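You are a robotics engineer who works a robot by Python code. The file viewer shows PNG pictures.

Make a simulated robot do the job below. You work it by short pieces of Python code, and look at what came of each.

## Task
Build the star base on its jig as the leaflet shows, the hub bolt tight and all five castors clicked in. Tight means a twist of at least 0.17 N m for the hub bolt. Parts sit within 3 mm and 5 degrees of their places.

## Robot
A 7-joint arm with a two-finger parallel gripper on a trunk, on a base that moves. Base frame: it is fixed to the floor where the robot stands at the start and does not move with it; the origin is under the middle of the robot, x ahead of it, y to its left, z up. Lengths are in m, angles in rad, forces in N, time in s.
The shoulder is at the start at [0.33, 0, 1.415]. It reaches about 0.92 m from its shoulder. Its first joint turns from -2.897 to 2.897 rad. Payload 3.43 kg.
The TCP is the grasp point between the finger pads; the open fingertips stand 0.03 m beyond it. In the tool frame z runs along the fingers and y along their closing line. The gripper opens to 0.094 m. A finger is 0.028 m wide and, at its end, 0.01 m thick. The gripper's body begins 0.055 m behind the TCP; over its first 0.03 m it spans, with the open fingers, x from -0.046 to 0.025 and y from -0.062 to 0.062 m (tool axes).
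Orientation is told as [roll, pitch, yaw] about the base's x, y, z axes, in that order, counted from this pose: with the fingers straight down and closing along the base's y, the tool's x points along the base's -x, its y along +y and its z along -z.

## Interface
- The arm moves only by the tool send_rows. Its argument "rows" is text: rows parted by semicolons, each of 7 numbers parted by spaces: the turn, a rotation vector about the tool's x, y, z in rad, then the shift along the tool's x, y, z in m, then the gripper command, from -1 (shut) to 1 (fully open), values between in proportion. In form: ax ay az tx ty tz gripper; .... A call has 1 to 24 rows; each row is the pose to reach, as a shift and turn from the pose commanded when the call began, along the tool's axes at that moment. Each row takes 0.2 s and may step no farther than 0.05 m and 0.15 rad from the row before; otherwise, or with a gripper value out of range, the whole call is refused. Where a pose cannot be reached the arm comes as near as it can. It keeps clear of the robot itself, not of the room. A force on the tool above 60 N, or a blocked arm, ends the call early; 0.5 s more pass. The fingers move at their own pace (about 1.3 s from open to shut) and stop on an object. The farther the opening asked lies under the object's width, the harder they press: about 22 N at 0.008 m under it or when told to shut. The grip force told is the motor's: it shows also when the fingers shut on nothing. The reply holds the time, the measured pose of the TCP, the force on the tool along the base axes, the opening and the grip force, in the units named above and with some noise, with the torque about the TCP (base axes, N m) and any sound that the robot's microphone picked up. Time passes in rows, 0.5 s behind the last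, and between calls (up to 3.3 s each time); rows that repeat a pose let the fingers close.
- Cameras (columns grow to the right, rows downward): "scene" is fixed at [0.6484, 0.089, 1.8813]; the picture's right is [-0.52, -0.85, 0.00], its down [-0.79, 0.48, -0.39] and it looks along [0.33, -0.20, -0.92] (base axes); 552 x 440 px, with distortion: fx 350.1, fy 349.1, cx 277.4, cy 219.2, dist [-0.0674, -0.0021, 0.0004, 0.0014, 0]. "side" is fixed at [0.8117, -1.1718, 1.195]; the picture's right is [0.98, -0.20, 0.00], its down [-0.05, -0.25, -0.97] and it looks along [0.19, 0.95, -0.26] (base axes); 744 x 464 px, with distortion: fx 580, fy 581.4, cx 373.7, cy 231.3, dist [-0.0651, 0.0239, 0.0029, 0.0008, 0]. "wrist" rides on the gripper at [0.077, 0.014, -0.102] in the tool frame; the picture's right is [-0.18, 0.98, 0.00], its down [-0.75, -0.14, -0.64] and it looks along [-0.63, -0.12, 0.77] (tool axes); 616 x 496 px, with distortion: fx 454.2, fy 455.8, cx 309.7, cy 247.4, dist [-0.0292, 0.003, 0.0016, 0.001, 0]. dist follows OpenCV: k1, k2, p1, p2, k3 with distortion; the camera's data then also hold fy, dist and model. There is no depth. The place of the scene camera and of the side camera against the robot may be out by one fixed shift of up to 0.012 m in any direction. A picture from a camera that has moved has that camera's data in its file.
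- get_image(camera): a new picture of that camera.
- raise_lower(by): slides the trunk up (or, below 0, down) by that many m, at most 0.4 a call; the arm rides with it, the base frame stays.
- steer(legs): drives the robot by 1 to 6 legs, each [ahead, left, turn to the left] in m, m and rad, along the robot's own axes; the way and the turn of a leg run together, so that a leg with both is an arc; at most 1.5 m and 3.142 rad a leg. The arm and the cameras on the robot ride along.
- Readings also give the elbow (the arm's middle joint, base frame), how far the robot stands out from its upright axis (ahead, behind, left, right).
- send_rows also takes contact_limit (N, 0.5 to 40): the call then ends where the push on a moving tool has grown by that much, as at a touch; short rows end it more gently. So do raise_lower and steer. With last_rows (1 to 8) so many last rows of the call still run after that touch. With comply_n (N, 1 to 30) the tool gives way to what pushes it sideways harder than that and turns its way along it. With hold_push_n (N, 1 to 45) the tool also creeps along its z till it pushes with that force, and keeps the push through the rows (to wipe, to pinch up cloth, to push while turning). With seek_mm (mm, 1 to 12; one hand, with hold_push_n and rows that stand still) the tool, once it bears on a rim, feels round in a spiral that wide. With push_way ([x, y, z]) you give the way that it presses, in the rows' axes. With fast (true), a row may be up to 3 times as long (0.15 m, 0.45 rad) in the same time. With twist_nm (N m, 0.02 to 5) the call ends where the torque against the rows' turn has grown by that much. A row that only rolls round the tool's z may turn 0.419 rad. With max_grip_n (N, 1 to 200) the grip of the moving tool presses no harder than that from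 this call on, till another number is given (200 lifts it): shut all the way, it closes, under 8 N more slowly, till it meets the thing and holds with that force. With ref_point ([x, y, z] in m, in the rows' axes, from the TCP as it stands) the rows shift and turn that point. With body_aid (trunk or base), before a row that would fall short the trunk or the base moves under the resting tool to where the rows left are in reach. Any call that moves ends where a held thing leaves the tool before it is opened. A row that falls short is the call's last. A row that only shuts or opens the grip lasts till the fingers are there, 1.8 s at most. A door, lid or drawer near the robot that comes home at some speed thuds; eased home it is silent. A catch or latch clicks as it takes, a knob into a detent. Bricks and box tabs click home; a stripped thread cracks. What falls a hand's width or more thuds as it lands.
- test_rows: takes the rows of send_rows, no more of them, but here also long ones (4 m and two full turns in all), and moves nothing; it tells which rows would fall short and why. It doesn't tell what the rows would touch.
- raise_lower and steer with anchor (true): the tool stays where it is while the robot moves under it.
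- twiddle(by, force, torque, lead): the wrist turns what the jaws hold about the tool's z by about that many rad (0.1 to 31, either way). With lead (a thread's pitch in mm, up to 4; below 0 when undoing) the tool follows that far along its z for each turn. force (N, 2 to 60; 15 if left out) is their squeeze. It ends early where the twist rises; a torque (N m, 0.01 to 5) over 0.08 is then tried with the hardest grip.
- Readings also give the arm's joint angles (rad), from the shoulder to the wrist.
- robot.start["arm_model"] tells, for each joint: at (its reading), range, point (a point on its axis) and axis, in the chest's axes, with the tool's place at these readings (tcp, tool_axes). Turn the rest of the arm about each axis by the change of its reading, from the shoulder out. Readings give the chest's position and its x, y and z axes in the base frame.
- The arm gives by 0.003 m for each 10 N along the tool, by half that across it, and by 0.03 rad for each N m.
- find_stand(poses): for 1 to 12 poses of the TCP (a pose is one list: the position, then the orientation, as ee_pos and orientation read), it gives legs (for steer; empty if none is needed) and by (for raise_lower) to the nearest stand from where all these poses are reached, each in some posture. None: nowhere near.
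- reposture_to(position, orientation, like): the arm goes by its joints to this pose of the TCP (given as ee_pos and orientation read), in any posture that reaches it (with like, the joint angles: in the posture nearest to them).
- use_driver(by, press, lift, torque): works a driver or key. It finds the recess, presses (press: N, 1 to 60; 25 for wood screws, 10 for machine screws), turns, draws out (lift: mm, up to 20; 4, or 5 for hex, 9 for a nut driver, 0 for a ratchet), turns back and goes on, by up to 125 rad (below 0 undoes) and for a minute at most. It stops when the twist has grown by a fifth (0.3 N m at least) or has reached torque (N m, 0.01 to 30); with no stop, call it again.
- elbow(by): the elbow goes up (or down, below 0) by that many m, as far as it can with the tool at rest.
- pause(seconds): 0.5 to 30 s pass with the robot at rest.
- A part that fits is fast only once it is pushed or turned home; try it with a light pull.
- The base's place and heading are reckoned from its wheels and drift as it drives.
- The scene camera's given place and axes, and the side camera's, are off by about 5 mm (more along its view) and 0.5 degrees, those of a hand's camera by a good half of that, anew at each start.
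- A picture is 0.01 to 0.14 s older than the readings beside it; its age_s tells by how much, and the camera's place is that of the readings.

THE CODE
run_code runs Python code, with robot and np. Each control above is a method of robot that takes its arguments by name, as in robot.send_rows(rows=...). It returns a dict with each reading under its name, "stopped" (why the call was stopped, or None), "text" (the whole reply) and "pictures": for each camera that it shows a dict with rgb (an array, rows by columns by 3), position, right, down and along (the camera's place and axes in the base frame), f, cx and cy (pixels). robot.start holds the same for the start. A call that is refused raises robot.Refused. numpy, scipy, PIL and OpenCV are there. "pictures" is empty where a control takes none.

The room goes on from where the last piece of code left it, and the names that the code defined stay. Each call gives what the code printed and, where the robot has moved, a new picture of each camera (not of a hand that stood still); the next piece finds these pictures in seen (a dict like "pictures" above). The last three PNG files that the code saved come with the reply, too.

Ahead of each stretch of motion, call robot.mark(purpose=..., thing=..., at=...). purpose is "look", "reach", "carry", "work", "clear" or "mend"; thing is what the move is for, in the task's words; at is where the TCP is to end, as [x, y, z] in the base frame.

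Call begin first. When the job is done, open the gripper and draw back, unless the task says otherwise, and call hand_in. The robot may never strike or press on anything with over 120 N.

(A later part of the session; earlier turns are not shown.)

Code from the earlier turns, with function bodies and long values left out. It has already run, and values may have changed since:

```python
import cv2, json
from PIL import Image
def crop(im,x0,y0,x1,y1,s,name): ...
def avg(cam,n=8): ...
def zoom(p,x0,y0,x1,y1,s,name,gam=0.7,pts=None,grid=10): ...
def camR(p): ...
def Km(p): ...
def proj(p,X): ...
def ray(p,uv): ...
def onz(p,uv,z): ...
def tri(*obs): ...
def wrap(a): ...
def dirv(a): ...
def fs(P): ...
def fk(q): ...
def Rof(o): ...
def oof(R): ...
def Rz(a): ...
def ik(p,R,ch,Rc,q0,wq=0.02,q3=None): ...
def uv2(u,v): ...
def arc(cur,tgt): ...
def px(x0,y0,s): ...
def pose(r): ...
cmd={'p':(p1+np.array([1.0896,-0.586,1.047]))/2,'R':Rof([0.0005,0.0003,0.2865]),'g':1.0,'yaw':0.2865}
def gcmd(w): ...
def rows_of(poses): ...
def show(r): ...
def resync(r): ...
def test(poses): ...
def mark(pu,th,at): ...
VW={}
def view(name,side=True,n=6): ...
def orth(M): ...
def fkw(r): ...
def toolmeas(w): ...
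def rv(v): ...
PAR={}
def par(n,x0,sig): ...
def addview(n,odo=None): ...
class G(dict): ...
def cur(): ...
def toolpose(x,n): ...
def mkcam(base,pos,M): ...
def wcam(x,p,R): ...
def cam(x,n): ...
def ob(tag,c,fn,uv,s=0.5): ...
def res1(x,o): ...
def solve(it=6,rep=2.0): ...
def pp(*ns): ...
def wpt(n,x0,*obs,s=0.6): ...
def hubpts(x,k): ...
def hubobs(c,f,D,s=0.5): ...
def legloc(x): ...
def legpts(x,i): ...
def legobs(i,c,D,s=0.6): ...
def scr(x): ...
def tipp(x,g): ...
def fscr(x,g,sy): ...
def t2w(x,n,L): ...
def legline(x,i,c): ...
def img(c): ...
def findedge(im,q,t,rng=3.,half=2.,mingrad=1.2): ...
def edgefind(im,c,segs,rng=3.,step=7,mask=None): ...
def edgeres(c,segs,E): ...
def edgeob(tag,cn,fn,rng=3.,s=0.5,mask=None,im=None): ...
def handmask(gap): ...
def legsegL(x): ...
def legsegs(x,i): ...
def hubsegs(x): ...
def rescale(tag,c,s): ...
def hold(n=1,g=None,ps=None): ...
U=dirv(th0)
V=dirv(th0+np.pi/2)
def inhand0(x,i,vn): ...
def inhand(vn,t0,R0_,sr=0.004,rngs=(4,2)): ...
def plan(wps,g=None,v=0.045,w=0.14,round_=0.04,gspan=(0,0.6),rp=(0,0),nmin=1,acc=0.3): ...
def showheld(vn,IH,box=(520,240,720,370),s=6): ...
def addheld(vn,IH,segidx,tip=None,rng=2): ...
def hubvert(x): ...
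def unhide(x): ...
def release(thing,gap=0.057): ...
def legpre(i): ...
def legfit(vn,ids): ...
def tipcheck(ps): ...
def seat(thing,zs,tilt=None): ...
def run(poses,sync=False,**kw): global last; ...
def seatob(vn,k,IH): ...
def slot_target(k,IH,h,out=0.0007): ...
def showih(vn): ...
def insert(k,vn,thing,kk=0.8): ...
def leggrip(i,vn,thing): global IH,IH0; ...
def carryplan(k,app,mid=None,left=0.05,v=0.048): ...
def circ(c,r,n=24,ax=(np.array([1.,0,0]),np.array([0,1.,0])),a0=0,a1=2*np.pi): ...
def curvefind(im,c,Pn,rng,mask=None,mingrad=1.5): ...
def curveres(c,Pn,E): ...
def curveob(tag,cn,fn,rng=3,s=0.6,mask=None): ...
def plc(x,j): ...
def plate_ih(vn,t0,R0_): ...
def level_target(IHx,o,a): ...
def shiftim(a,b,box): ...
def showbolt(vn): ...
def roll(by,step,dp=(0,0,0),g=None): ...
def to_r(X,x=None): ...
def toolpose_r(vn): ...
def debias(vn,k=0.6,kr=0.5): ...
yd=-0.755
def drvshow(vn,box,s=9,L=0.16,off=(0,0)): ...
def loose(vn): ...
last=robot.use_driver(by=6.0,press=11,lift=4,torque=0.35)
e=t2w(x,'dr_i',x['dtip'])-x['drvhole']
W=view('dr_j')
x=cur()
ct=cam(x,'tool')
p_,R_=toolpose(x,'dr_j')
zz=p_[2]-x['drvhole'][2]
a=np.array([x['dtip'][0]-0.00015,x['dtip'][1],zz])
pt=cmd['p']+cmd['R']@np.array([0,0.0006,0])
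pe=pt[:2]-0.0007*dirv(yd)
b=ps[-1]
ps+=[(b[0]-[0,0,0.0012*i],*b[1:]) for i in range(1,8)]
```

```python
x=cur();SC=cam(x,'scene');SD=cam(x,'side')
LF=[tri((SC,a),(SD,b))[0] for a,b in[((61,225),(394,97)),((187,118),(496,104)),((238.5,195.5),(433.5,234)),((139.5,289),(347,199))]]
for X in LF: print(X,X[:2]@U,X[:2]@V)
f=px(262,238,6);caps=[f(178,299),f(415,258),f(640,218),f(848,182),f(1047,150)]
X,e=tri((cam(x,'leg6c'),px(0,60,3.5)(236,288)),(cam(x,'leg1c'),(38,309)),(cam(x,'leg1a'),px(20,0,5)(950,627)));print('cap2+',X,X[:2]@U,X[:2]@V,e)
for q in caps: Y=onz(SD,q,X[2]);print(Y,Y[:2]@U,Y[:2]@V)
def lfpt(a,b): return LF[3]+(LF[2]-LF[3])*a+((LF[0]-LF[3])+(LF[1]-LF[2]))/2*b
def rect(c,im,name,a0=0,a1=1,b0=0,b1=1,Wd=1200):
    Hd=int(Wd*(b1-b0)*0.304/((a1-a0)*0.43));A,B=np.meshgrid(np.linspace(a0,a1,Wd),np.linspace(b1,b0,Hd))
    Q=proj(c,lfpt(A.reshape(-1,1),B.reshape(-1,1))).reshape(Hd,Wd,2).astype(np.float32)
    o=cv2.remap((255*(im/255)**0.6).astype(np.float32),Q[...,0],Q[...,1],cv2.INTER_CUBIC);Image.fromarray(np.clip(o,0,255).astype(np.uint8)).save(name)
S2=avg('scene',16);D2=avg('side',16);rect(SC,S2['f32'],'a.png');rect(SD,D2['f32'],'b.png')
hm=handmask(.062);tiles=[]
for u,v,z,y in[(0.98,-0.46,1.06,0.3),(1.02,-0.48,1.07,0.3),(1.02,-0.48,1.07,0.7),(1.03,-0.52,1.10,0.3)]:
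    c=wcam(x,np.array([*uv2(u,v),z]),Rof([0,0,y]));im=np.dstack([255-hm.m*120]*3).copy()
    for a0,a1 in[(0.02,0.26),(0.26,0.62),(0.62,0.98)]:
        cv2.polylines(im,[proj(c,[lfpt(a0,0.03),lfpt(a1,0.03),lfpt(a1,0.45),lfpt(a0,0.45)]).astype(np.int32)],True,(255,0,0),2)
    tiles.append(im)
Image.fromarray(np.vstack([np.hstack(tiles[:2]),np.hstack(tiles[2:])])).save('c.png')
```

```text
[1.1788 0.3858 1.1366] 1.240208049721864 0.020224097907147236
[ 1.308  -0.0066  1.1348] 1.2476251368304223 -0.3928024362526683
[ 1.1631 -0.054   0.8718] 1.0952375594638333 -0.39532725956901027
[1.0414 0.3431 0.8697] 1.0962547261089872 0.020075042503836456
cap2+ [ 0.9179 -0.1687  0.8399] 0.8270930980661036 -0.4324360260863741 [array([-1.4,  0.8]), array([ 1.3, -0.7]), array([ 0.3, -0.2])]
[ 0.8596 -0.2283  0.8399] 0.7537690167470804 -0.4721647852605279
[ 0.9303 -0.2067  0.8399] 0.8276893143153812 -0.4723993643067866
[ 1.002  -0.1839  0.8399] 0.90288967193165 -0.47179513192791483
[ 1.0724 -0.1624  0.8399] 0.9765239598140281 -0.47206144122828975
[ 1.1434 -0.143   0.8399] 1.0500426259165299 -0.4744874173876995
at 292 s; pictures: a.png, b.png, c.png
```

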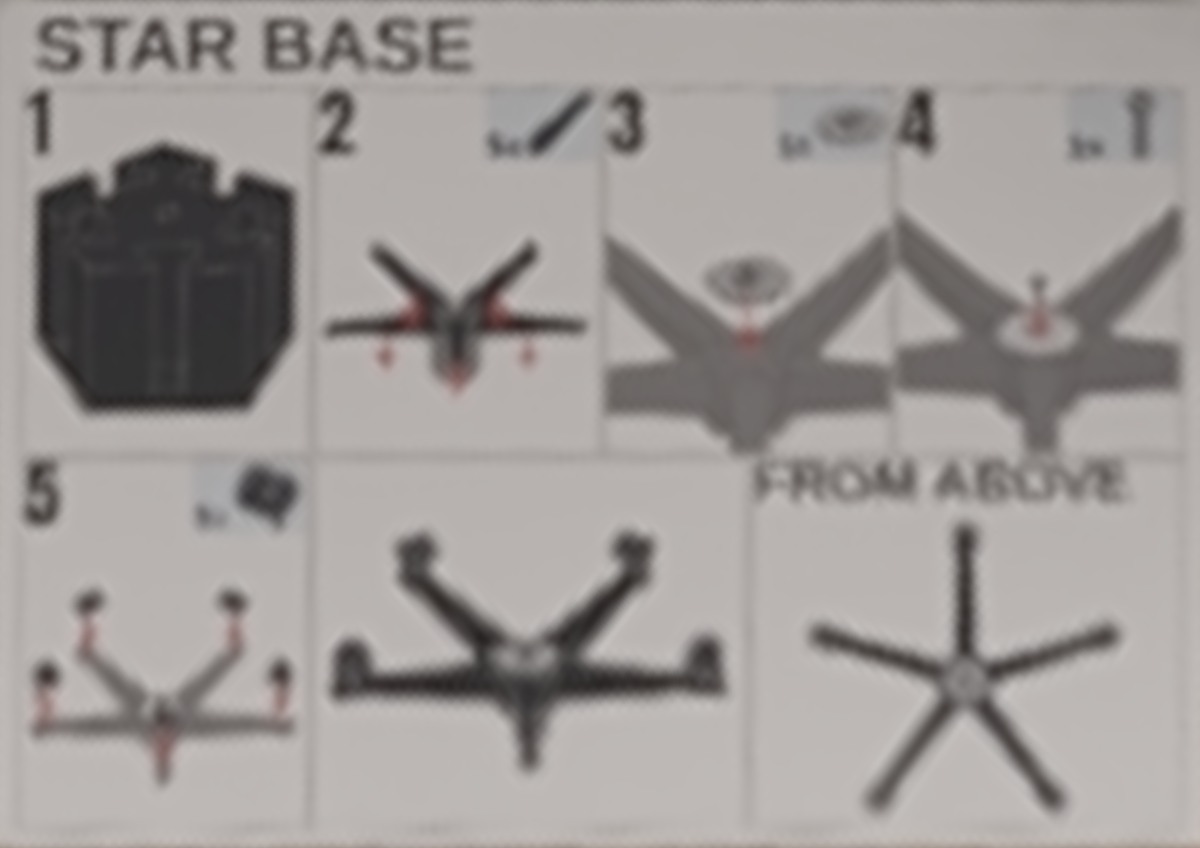

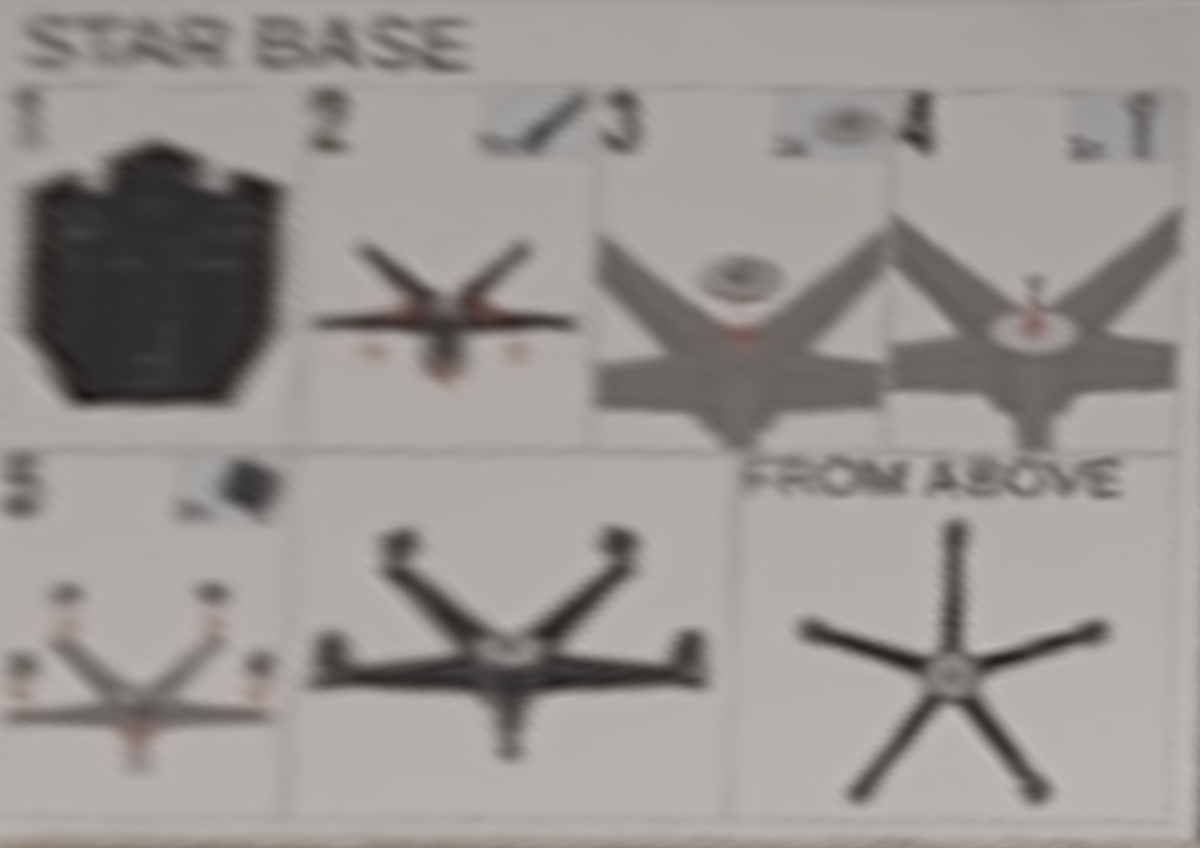

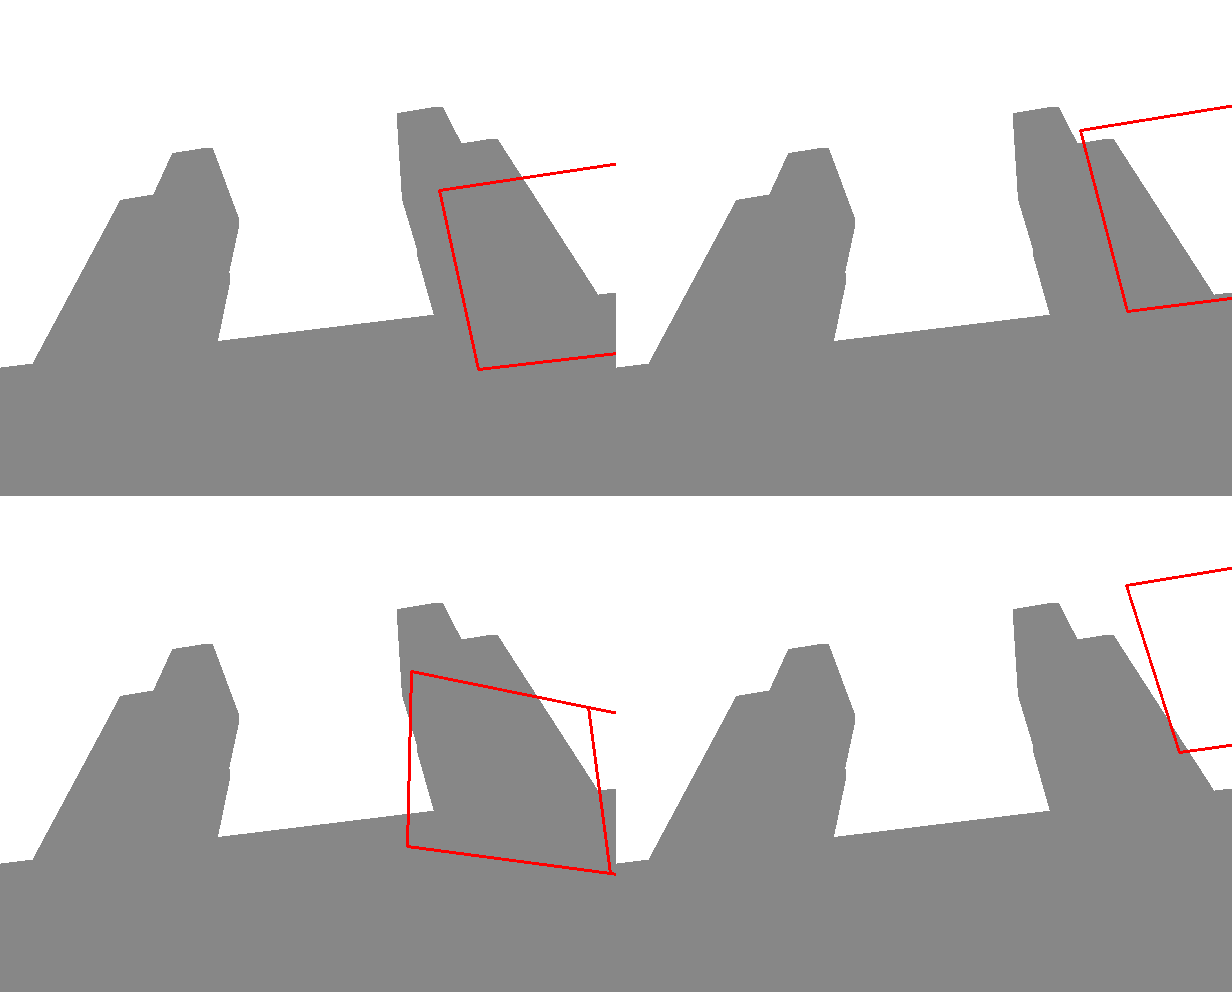

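```python
release('electric driver',0.060)
for i in range(5): par('cas%d'%(i+1),[*uv2(0.7538+0.0743*i,-0.4523),0.300],[.003,.003,.05])
c5=to_r([*PAR['cas5']['x'][:2],0]);c0=cmd['p'][:2];tg=[*c5[:2],1.012,0.302]
ps=plan([[*c0,1.065,yd],[*(c0+0.25*(c5[:2]-c0)),1.07,-0.5],tg],g=gcmd(0.056),gspan=(0.4,0.8),v=0.045,acc=0.25,round_=0.025);test(ps)
mark('reach','first castor',[*c5[:2],0.912]);r=run(ps)
def lift(by):
    global last
    last=robot.raise_lower(by=by);cmd['p']=cmd['p']+[0,0,by];show(last);print('  err',((np.array(last['ee_pos'])-cmd['p'])*1e3).round(1))
if not r['stopped']: lift(-0.1)
W=view('c5a');addview('c5a','odo2');loose('c5a')
par('casd',[.025,.018,.0225,.020,.005],0.002);par('casz',[0.840],0.003)
EX,EZ=np.array([1.,0,0]),np.array([0,0,1.])
def casloc(x):
    R1,y1,R2,y2,y0=x['casd'];return [circ([0,y,0],r,48,(EX,EZ)) for y,r in[(-y2,R2),(-y1,R1),(-y0,R2),(y0,R2),(y1,R1),(y2,R2)]]
def casT(x,i,L): l=x['cas%d'%i];return L@rv([0,0,l[2]]).T+[l[0],l[1],x['casz'][0]]
x=cur();c=cam(x,'c5a');zoom(W,200,10,420,230,4.5,'a.png',0.6,pts=[proj(c,casT(x,5,L)) for L in casloc(x)]);zoom(W,200,10,420,230,4.5,'b.png',0.6)
```

```text
t 292.6 stop None | pos [1.3869, -0.6211, 0.9582] ori [-0.001, -0.004, -0.753] F [0.0, -0.3, 0.8] T [0.0, -0.03, 0.0] gap 0.0602 grip 0.0
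  q [-0.545, 0.997, 1.504, 1.272, -1.005, -1.459, 0.305] elbow [1.1044, -0.45, 1.2167] chest [0.8709, -0.6571, 1.4161]
  >> mean force: [-0.01, 0.28, -1.94]
  >> joints allow a turn about the tool's z of: [2.793, -3.665]
  err mm [-0.   1.5  2.7] mrad [-2.5 -0.1  2. ]
18 rows: every row is in reach
t 296.7 stop None | pos [1.135, -0.1228, 1.0127] ori [-0.003, -0.001, 0.3] F [-0.5, -0.4, 0.4] T [0.0, 0.03, 0.01] gap 0.0573 grip 0.1
  q [-1.382, 1.121, 1.344, 0.967, -1.082, -1.491, 0.438] elbow [0.873, -0.3175, 1.2586] chest [0.8708, -0.657, 1.4159]
  >> joints allow a turn about the tool's z of: [2.618, -3.665]
  err mm [-1.8 -0.7  0.7] mrad [-2.6 -1.8 -2. ]
t 298.6 stop None | pos [1.1345, -0.1227, 0.9135] ori [-0.003, -0.001, 0.3] F [0.5, 0.3, -0.6] T [-0.03, 0.04, 0.04] gap 0.0573 grip 0.0
  q [-1.384, 1.127, 1.354, 0.969, -1.091, -1.485, 0.435] elbow [0.8695, -0.3154, 1.1649] chest [0.8702, -0.6568, 1.3168]
  err [-2.3 -0.6  1.5]
at 299 s; pictures: scene, wrist, side, a.png, b.png
```

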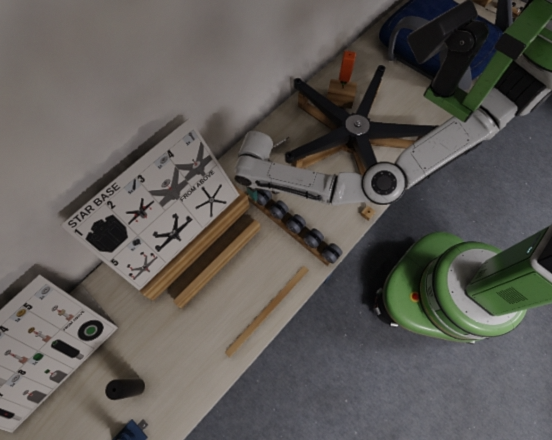

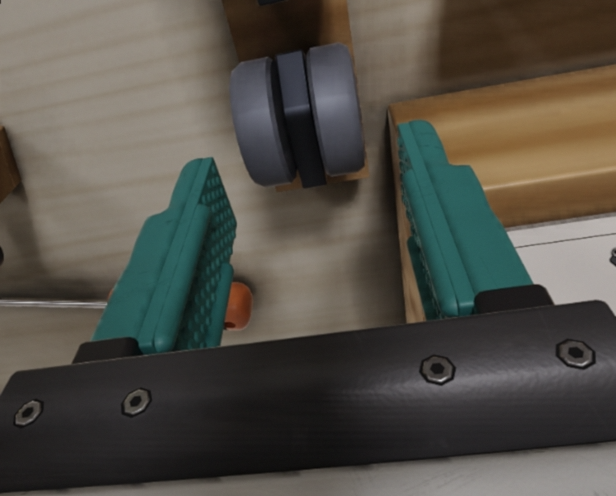

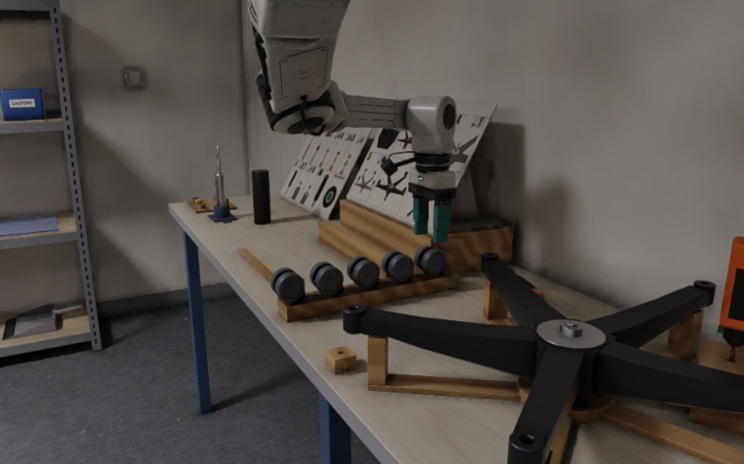

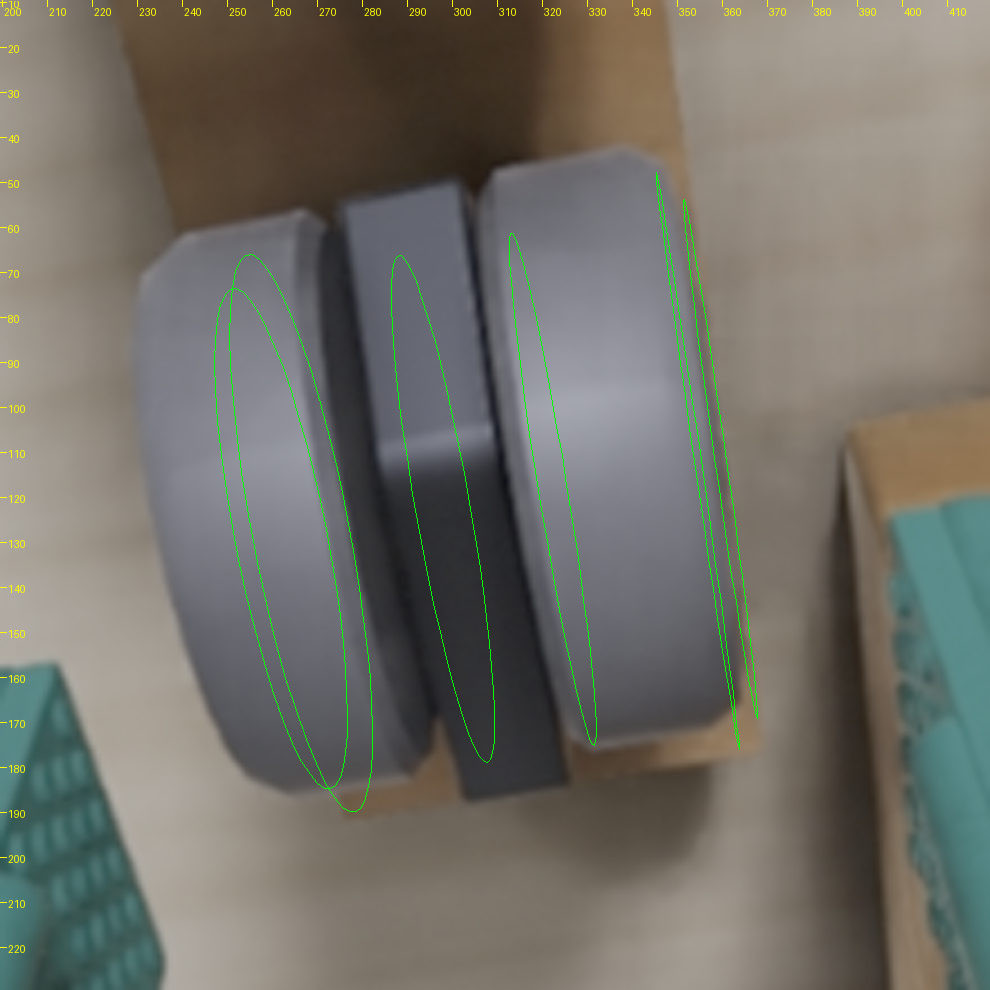

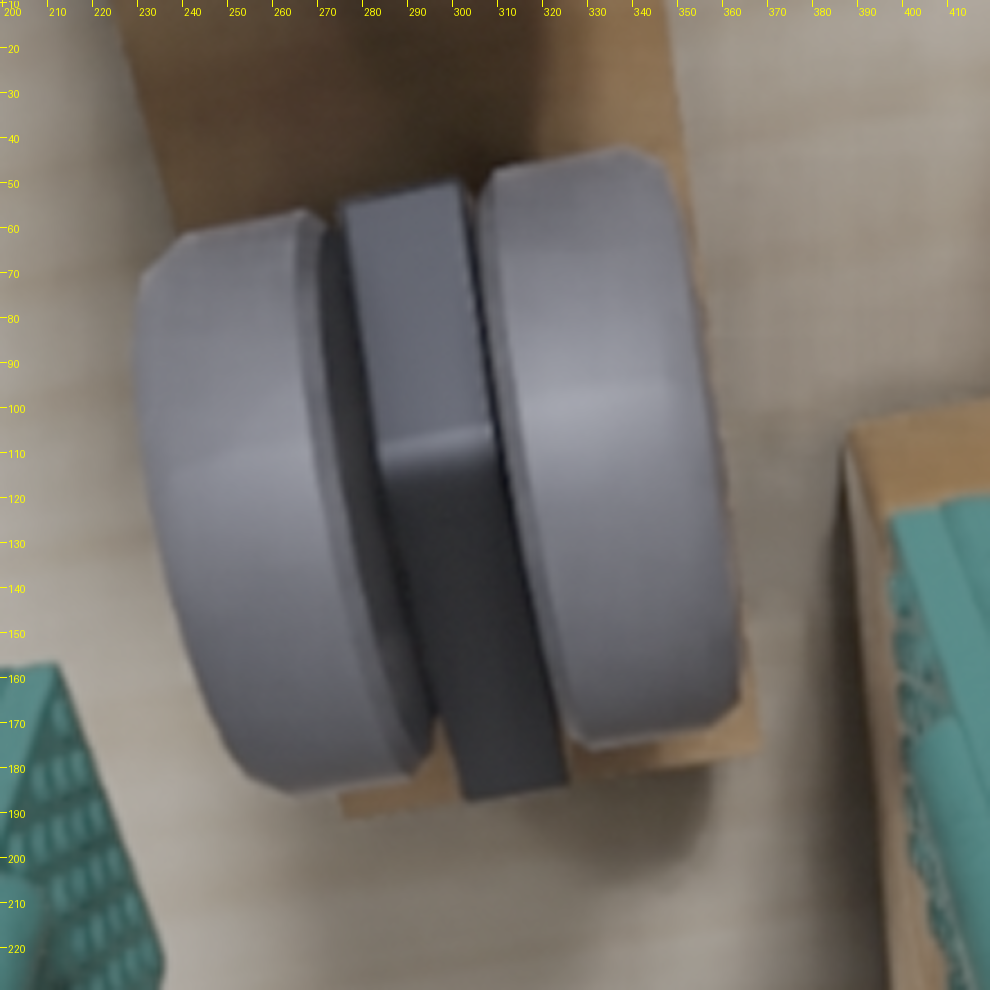

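```python
par('casd',[.025,.0225,.0060,.0080,.0200,.0225],0.002)
def wheel(x,s):
    R1,R2,a,b,c_,d=x['casd'];return np.vstack([circ([0,s*y,0],r,72,(EX,EZ))[:-1] for y,r in[(a,R2),(b,R1),(c_,R1),(d,R2)]])
def wheels(x): return np.vstack([wheel(x,-1),wheel(x,1)])
def hulls(c,Pn):
    Q=proj(c,Pn).astype(np.float32);n=len(Q)//2
    return Q,[cv2.convexHull(Q[k*n:(k+1)*n],returnPoints=False).ravel()+k*n for k in(0,1)]
def silfind(im,c,Pn,rng,mask=None,step=8):
    Q,Hs=hulls(c,Pn);out=[]
    for k,h in enumerate(Hs):
        h2=np.r_[h,h[0]];s=np.r_[0,np.cumsum(np.linalg.norm(np.diff(Q[h2],axis=0),axis=1))];oth=Q[Hs[1-k]];both=cv2.convexHull(Q)
        for t in np.arange(step/2,s[-1],step):
            j=np.searchsorted(s,t)-1;a,b=h2[j],h2[j+1];w=(t-s[j])/(s[j+1]-s[j]);q=(Q[a]*(1-w)+Q[b]*w).astype(float);tt=(Q[b]-Q[a]).astype(float);tt/=np.linalg.norm(tt)
            if cv2.pointPolygonTest(both,(q[0],q[1]),True)>1.5: continue
            if mask is not None and not mask(q): continue
            e=findedge(im,q,tt,rng,half=1.5,mingrad=2.)
            if e: out.append((a,b,w,*e[0],*e[1]))
    return np.array(out).reshape(-1,7)
def silres(c,Pn,E):
    X=Pn[E[:,0].astype(int)]*(1-E[:,2:3])+Pn[E[:,1].astype(int)]*E[:,2:3];return ((proj(c,X)-E[:,3:5])*E[:,5:7]).sum(1)
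def casob(i,cn,rng,mask=None,s=0.8,step=8):
    x=cur();E=silfind(img(cn),cam(x,cn),casT(x,i,wheels(x)),rng,mask,step)
    if len(E)>2: ob('sil%d@%s'%(i,cn),None,lambda x:silres(cam(x,cn),casT(x,i,wheels(x)),E),np.zeros(len(E)),s)
    return E
def silline(c,Pn): Q,Hs=hulls(c,Pn);return [Q[np.r_[h,h[0]]] for h in Hs]
for i in range(1,6):
    PAR['cas%d'%i]['x0'][:2]-=0.002*V;PAR['cas%d'%i]['x'][:2]-=0.002*V
    ob('cap%d'%i,'side',lambda x,i=i:casT(x,i,np.array([0,-x['casd'][5],0])),caps[i-1],0.7)
PAR['cas5']['x'][:2]+=-0.002*U-0.001*V
for cn,q in[('leg6c',px(0,60,3.5)(236,288)),('leg1c',(38,309)),('leg1a',px(20,0,5)(950,627))]: ob('cap2',cn,lambda x:casT(x,2,np.array([0,x['casd'][5],0])),q,1.5)
for rng in(6,2.5):
    casob(5,'c5a',rng);casob(2,'leg1e',rng,handmask(0));casob(2,'leg1a',rng,handmask(.062));casob(2,'leg6c',rng,handmask(.042),step=14);casob(1,'leg1a',rng);solve(3,2.5)
pp('casd','casz','cas1','cas2','cas3','cas4','cas5','v_c5a','odo2')
x=cur();zoom(VW['c5a'],200,10,420,230,4.5,'a.png',0.6,pts=silline(cam(x,'c5a'),casT(x,5,wheels(x))))
zoom(VW['leg1e'],90,40,270,220,5,'b.png',0.6,pts=silline(cam(x,'leg1e'),casT(x,2,wheels(x))))
zoom(VW['leg5a']['side'],262,238,462,328,6,'c.png',0.6,pts=sum([silline(cam(x,'side'),casT(x,i,wheels(x))) for i in range(1,6)],[]))
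```

```text
res sil2@leg1e None [-1.  -0.4 -0.3 -0.5 -1.   0.2  0.4  0.3  0.2  0.3  0.   0.2  0.2 -0.   0.1  0.   0.8  0.5  0.3  0.6  0.7 -4.2  3.1  4.2  0.1 -0.9  0.6  0.4 -0.3
  0.7  0.7  0.5 -2.2  0.4 -3.6 -1.9 -1.5  7.7  7.8 -0.9 -0.8 -0.9 -1.1 -1.2 -1. ]
res sil2@leg6c None [-0.5 -0.4  1.3  1.4 -1.3 -0.7  8.3 -0.4  0.6  0.4  0.5 -4.1  1.1  1.2 -2.2 -2.2  1.1]
casd [24.8 22.2  5.2  8.1 19.9 22.7] +- [0.1 0.2 2.  0.4 0.2 0.1]
casz [841.] +- [0.5]
cas1 [ 853.3 -212.2  280.3] +- [ 0.3  0.3 11.4]
cas2 [ 923.9 -190.7  295. ] +- [0.3 0.2 4.6]
cas3 [ 994.9 -166.5  293.1] +- [ 1.5  2.4 47.6]
cas4 [1065.4 -144.6  289.7] +- [ 1.5  2.4 47.7]
cas5 [1135.9 -125.2  292.4] +- [1.  0.8 5.3]
v_c5a [ 0.1  0.1 -0.5  0.  -0.1  0. ] +- [0.6 0.6 0.4 1.5 1.5 1.5]
odo2 [ 0.   1.4 -4.2] +- [0.5 0.9 2.2]
at 299 s; pictures: a.png, b.png, c.png
```

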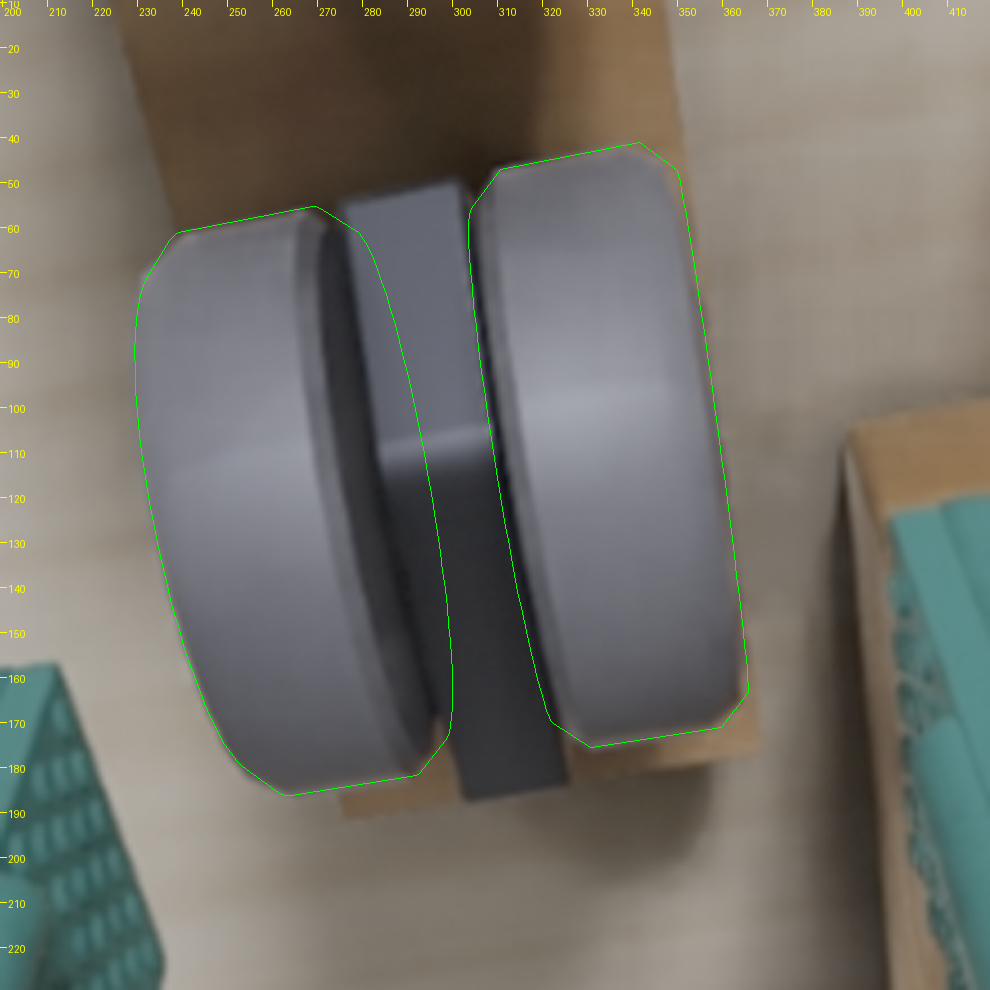

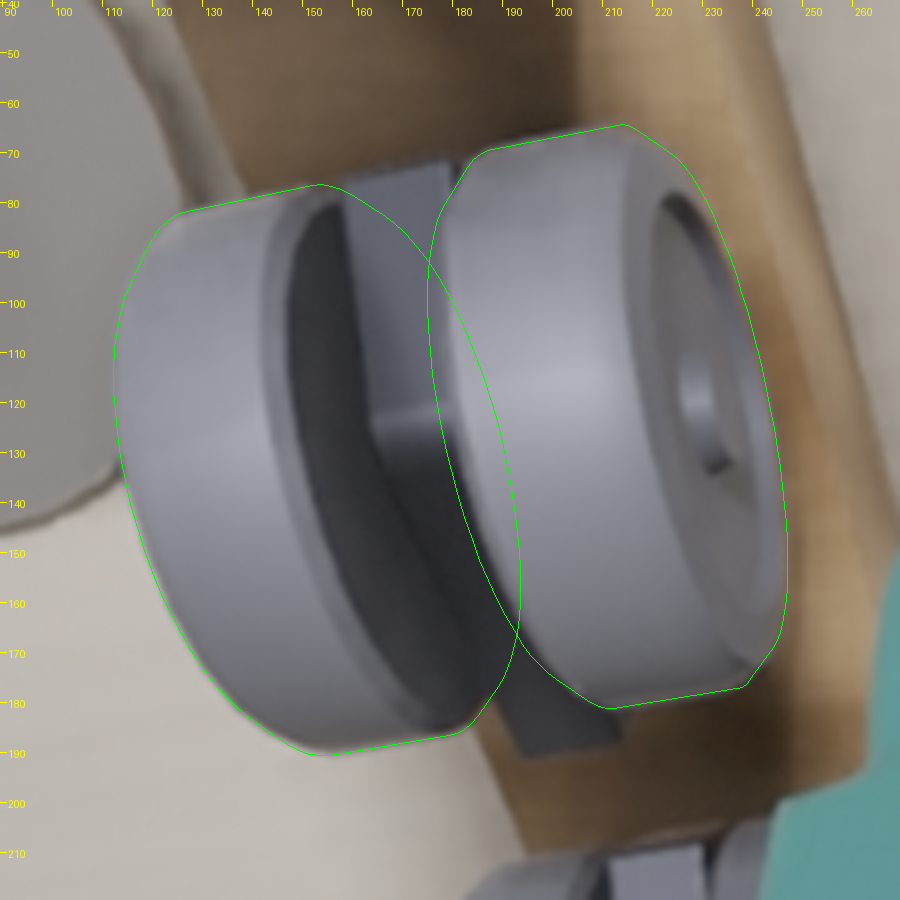

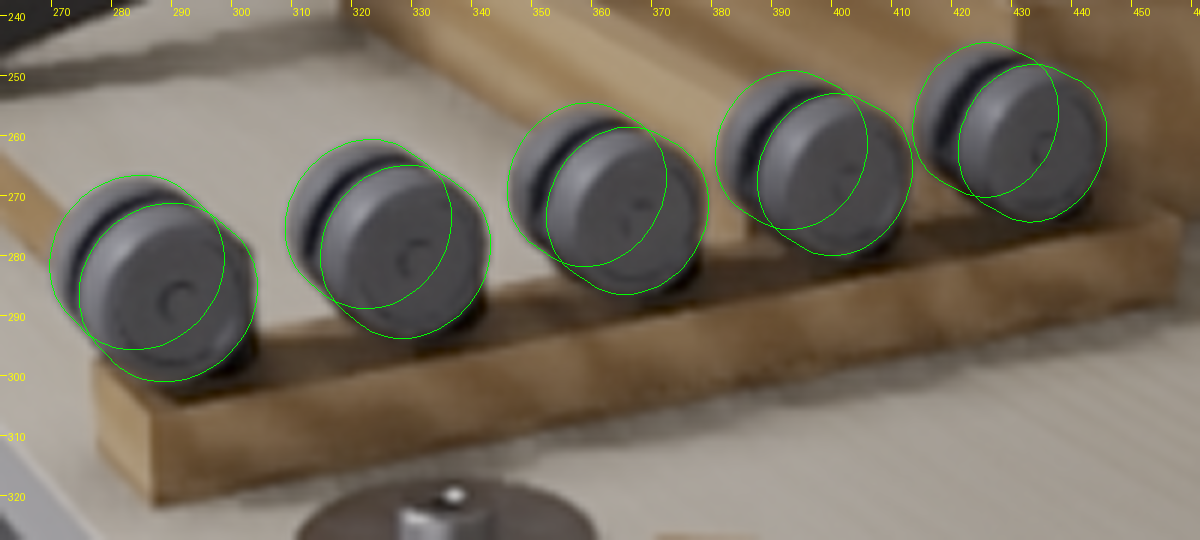

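```python
import inspect
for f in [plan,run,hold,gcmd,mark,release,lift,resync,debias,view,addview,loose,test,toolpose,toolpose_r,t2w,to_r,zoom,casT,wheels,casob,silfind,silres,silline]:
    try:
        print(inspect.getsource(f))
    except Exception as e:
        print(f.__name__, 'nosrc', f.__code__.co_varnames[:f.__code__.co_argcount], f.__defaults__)
print(cmd)
print({k:np.round(cur()[PAR[k][0]] if False else 0,4) for k in []})
print(type(PAR['cas5']),PAR['cas5'])
```

```text
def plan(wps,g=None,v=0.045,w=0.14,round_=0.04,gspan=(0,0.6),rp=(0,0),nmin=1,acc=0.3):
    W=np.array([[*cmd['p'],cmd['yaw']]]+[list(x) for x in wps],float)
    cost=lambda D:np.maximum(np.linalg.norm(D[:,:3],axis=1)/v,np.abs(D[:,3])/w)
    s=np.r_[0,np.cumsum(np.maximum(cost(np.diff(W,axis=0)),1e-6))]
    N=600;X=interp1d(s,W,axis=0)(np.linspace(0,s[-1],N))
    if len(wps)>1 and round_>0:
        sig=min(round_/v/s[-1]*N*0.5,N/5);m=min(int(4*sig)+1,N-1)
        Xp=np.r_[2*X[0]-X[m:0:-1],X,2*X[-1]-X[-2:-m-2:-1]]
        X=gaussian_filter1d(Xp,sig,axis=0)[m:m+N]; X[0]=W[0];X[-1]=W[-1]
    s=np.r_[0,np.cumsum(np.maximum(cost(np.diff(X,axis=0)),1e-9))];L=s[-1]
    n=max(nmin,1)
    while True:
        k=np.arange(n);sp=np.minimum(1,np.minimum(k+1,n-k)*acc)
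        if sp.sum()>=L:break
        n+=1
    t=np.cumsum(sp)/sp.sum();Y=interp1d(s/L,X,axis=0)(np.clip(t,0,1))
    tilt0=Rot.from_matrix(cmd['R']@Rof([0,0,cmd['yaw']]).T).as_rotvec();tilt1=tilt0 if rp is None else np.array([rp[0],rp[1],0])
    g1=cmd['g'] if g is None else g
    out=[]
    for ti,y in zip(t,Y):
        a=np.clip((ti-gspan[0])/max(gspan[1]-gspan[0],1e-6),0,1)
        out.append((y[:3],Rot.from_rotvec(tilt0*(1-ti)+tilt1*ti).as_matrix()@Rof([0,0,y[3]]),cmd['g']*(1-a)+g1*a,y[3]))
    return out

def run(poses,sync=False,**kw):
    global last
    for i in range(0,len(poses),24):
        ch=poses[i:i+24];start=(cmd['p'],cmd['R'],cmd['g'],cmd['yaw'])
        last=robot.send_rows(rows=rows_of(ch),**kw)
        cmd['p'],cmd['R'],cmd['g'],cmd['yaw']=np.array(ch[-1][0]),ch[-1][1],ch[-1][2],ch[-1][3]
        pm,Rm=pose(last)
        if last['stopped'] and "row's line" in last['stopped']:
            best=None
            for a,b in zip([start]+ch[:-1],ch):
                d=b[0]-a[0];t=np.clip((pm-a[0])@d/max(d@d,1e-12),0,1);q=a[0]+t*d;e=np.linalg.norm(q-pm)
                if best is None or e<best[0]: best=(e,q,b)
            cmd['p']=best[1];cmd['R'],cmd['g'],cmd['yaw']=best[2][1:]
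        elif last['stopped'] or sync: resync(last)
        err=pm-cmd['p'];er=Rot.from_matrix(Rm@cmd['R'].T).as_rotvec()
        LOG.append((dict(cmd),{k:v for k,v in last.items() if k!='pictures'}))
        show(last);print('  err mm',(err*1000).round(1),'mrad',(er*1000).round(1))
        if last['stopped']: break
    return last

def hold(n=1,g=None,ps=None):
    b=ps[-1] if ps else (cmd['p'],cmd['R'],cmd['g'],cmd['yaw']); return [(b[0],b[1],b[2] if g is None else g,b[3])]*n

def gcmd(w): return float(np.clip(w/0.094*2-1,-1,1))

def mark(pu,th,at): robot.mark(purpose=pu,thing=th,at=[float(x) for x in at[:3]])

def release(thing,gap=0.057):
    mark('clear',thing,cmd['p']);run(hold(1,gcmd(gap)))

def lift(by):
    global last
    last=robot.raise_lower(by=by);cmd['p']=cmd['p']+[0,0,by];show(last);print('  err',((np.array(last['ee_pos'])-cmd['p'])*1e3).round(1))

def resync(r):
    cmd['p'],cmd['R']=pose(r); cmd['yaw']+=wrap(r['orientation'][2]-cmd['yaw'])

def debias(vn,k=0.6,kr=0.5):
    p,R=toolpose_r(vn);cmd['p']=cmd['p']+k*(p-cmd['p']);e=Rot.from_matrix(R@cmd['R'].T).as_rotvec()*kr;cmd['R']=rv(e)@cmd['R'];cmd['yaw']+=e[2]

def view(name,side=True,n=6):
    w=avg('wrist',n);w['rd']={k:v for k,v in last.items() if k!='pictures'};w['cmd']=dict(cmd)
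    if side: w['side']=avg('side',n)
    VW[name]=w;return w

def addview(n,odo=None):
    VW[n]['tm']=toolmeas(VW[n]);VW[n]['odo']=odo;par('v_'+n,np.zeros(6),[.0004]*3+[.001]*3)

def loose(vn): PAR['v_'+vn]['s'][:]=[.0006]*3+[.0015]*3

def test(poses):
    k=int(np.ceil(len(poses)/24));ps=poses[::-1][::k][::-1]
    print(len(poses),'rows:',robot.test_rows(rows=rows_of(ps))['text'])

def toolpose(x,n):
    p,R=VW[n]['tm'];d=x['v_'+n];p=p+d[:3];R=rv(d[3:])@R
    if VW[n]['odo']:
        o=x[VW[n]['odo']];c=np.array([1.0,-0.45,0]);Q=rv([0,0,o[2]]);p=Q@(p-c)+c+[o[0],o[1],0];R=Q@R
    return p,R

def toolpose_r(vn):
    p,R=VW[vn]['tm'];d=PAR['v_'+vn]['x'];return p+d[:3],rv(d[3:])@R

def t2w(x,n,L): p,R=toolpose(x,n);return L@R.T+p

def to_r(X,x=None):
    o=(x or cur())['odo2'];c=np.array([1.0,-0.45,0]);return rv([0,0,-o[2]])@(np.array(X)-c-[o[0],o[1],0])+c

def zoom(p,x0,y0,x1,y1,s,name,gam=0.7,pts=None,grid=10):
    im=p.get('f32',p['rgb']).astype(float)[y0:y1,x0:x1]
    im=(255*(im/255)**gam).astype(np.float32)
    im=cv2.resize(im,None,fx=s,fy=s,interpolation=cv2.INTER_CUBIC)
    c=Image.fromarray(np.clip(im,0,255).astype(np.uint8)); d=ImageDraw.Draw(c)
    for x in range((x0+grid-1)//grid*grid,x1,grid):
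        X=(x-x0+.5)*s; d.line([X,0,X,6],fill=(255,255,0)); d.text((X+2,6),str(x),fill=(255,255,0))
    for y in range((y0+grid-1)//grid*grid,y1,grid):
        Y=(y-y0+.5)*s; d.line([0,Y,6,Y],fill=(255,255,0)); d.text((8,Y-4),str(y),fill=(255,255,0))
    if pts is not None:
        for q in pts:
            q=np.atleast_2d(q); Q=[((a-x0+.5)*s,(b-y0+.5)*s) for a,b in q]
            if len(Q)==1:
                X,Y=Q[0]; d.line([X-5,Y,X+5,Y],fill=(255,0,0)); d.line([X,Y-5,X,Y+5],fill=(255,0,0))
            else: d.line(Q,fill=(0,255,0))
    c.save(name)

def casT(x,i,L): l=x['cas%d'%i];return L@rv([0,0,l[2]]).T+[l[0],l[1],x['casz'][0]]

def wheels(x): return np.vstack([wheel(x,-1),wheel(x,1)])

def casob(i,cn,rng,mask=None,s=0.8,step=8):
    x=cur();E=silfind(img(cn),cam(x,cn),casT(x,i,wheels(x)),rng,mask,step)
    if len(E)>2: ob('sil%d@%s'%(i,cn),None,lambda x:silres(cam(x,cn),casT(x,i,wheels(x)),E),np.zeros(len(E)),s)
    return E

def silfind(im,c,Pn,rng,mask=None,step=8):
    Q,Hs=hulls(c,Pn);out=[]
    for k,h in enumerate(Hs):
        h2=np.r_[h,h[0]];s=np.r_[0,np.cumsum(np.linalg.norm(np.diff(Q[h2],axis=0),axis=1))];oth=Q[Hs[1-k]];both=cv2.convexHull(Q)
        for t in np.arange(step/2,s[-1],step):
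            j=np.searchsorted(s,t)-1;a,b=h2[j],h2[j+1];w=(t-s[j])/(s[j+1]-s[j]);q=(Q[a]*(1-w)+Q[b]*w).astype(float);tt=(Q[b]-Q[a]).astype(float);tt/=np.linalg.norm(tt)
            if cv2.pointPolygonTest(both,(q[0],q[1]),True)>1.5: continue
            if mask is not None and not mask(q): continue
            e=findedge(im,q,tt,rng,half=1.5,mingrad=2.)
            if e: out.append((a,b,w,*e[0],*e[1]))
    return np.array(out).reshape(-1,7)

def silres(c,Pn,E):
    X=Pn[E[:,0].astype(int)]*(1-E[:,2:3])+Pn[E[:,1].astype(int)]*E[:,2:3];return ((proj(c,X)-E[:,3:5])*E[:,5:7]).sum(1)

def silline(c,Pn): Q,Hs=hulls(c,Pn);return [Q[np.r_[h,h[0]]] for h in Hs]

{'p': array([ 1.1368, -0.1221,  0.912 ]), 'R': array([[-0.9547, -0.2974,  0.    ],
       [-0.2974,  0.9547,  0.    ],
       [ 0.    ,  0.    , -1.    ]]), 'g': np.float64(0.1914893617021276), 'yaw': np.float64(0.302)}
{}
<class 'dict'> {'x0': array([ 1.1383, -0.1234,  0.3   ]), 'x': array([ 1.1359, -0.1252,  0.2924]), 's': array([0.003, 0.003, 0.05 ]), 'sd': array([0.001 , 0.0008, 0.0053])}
at 299 s; pictures: none, as the robot has not moved
```

```python
x=cur()
w=VW['c5a']
pts=[]
for i in range(1,6): pts+=silline(cam(x,'c5a'),casT(x,i,wheels(x)))
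zoom(w,0,0,616,496,2,'a.png',pts=pts,grid=50)
zoom(w['side'],0,0,744,464,2,'b.png',grid=50)
sc=avg('scene',4);zoom(sc,0,0,552,440,2,'c.png',grid=50)
print(toolpose(x,'c5a'),toolpose_r('c5a'),x['casz'],x['casd'])
```

```text
(array([ 1.1369, -0.1211,  0.9133]), array([[-0.9566, -0.2915,  0.0031],
       [-0.2915,  0.9566, -0.0023],
       [-0.0023, -0.0031, -1.    ]])) (array([ 1.1355, -0.122 ,  0.9133]), array([[-0.9553, -0.2955,  0.0031],
       [-0.2955,  0.9553, -0.0023],
       [-0.0023, -0.0031, -1.    ]])) [0.841] [0.0248 0.0222 0.0052 0.0081 0.0199 0.0227]
at 299 s; pictures: a.png, b.png, c.png
```

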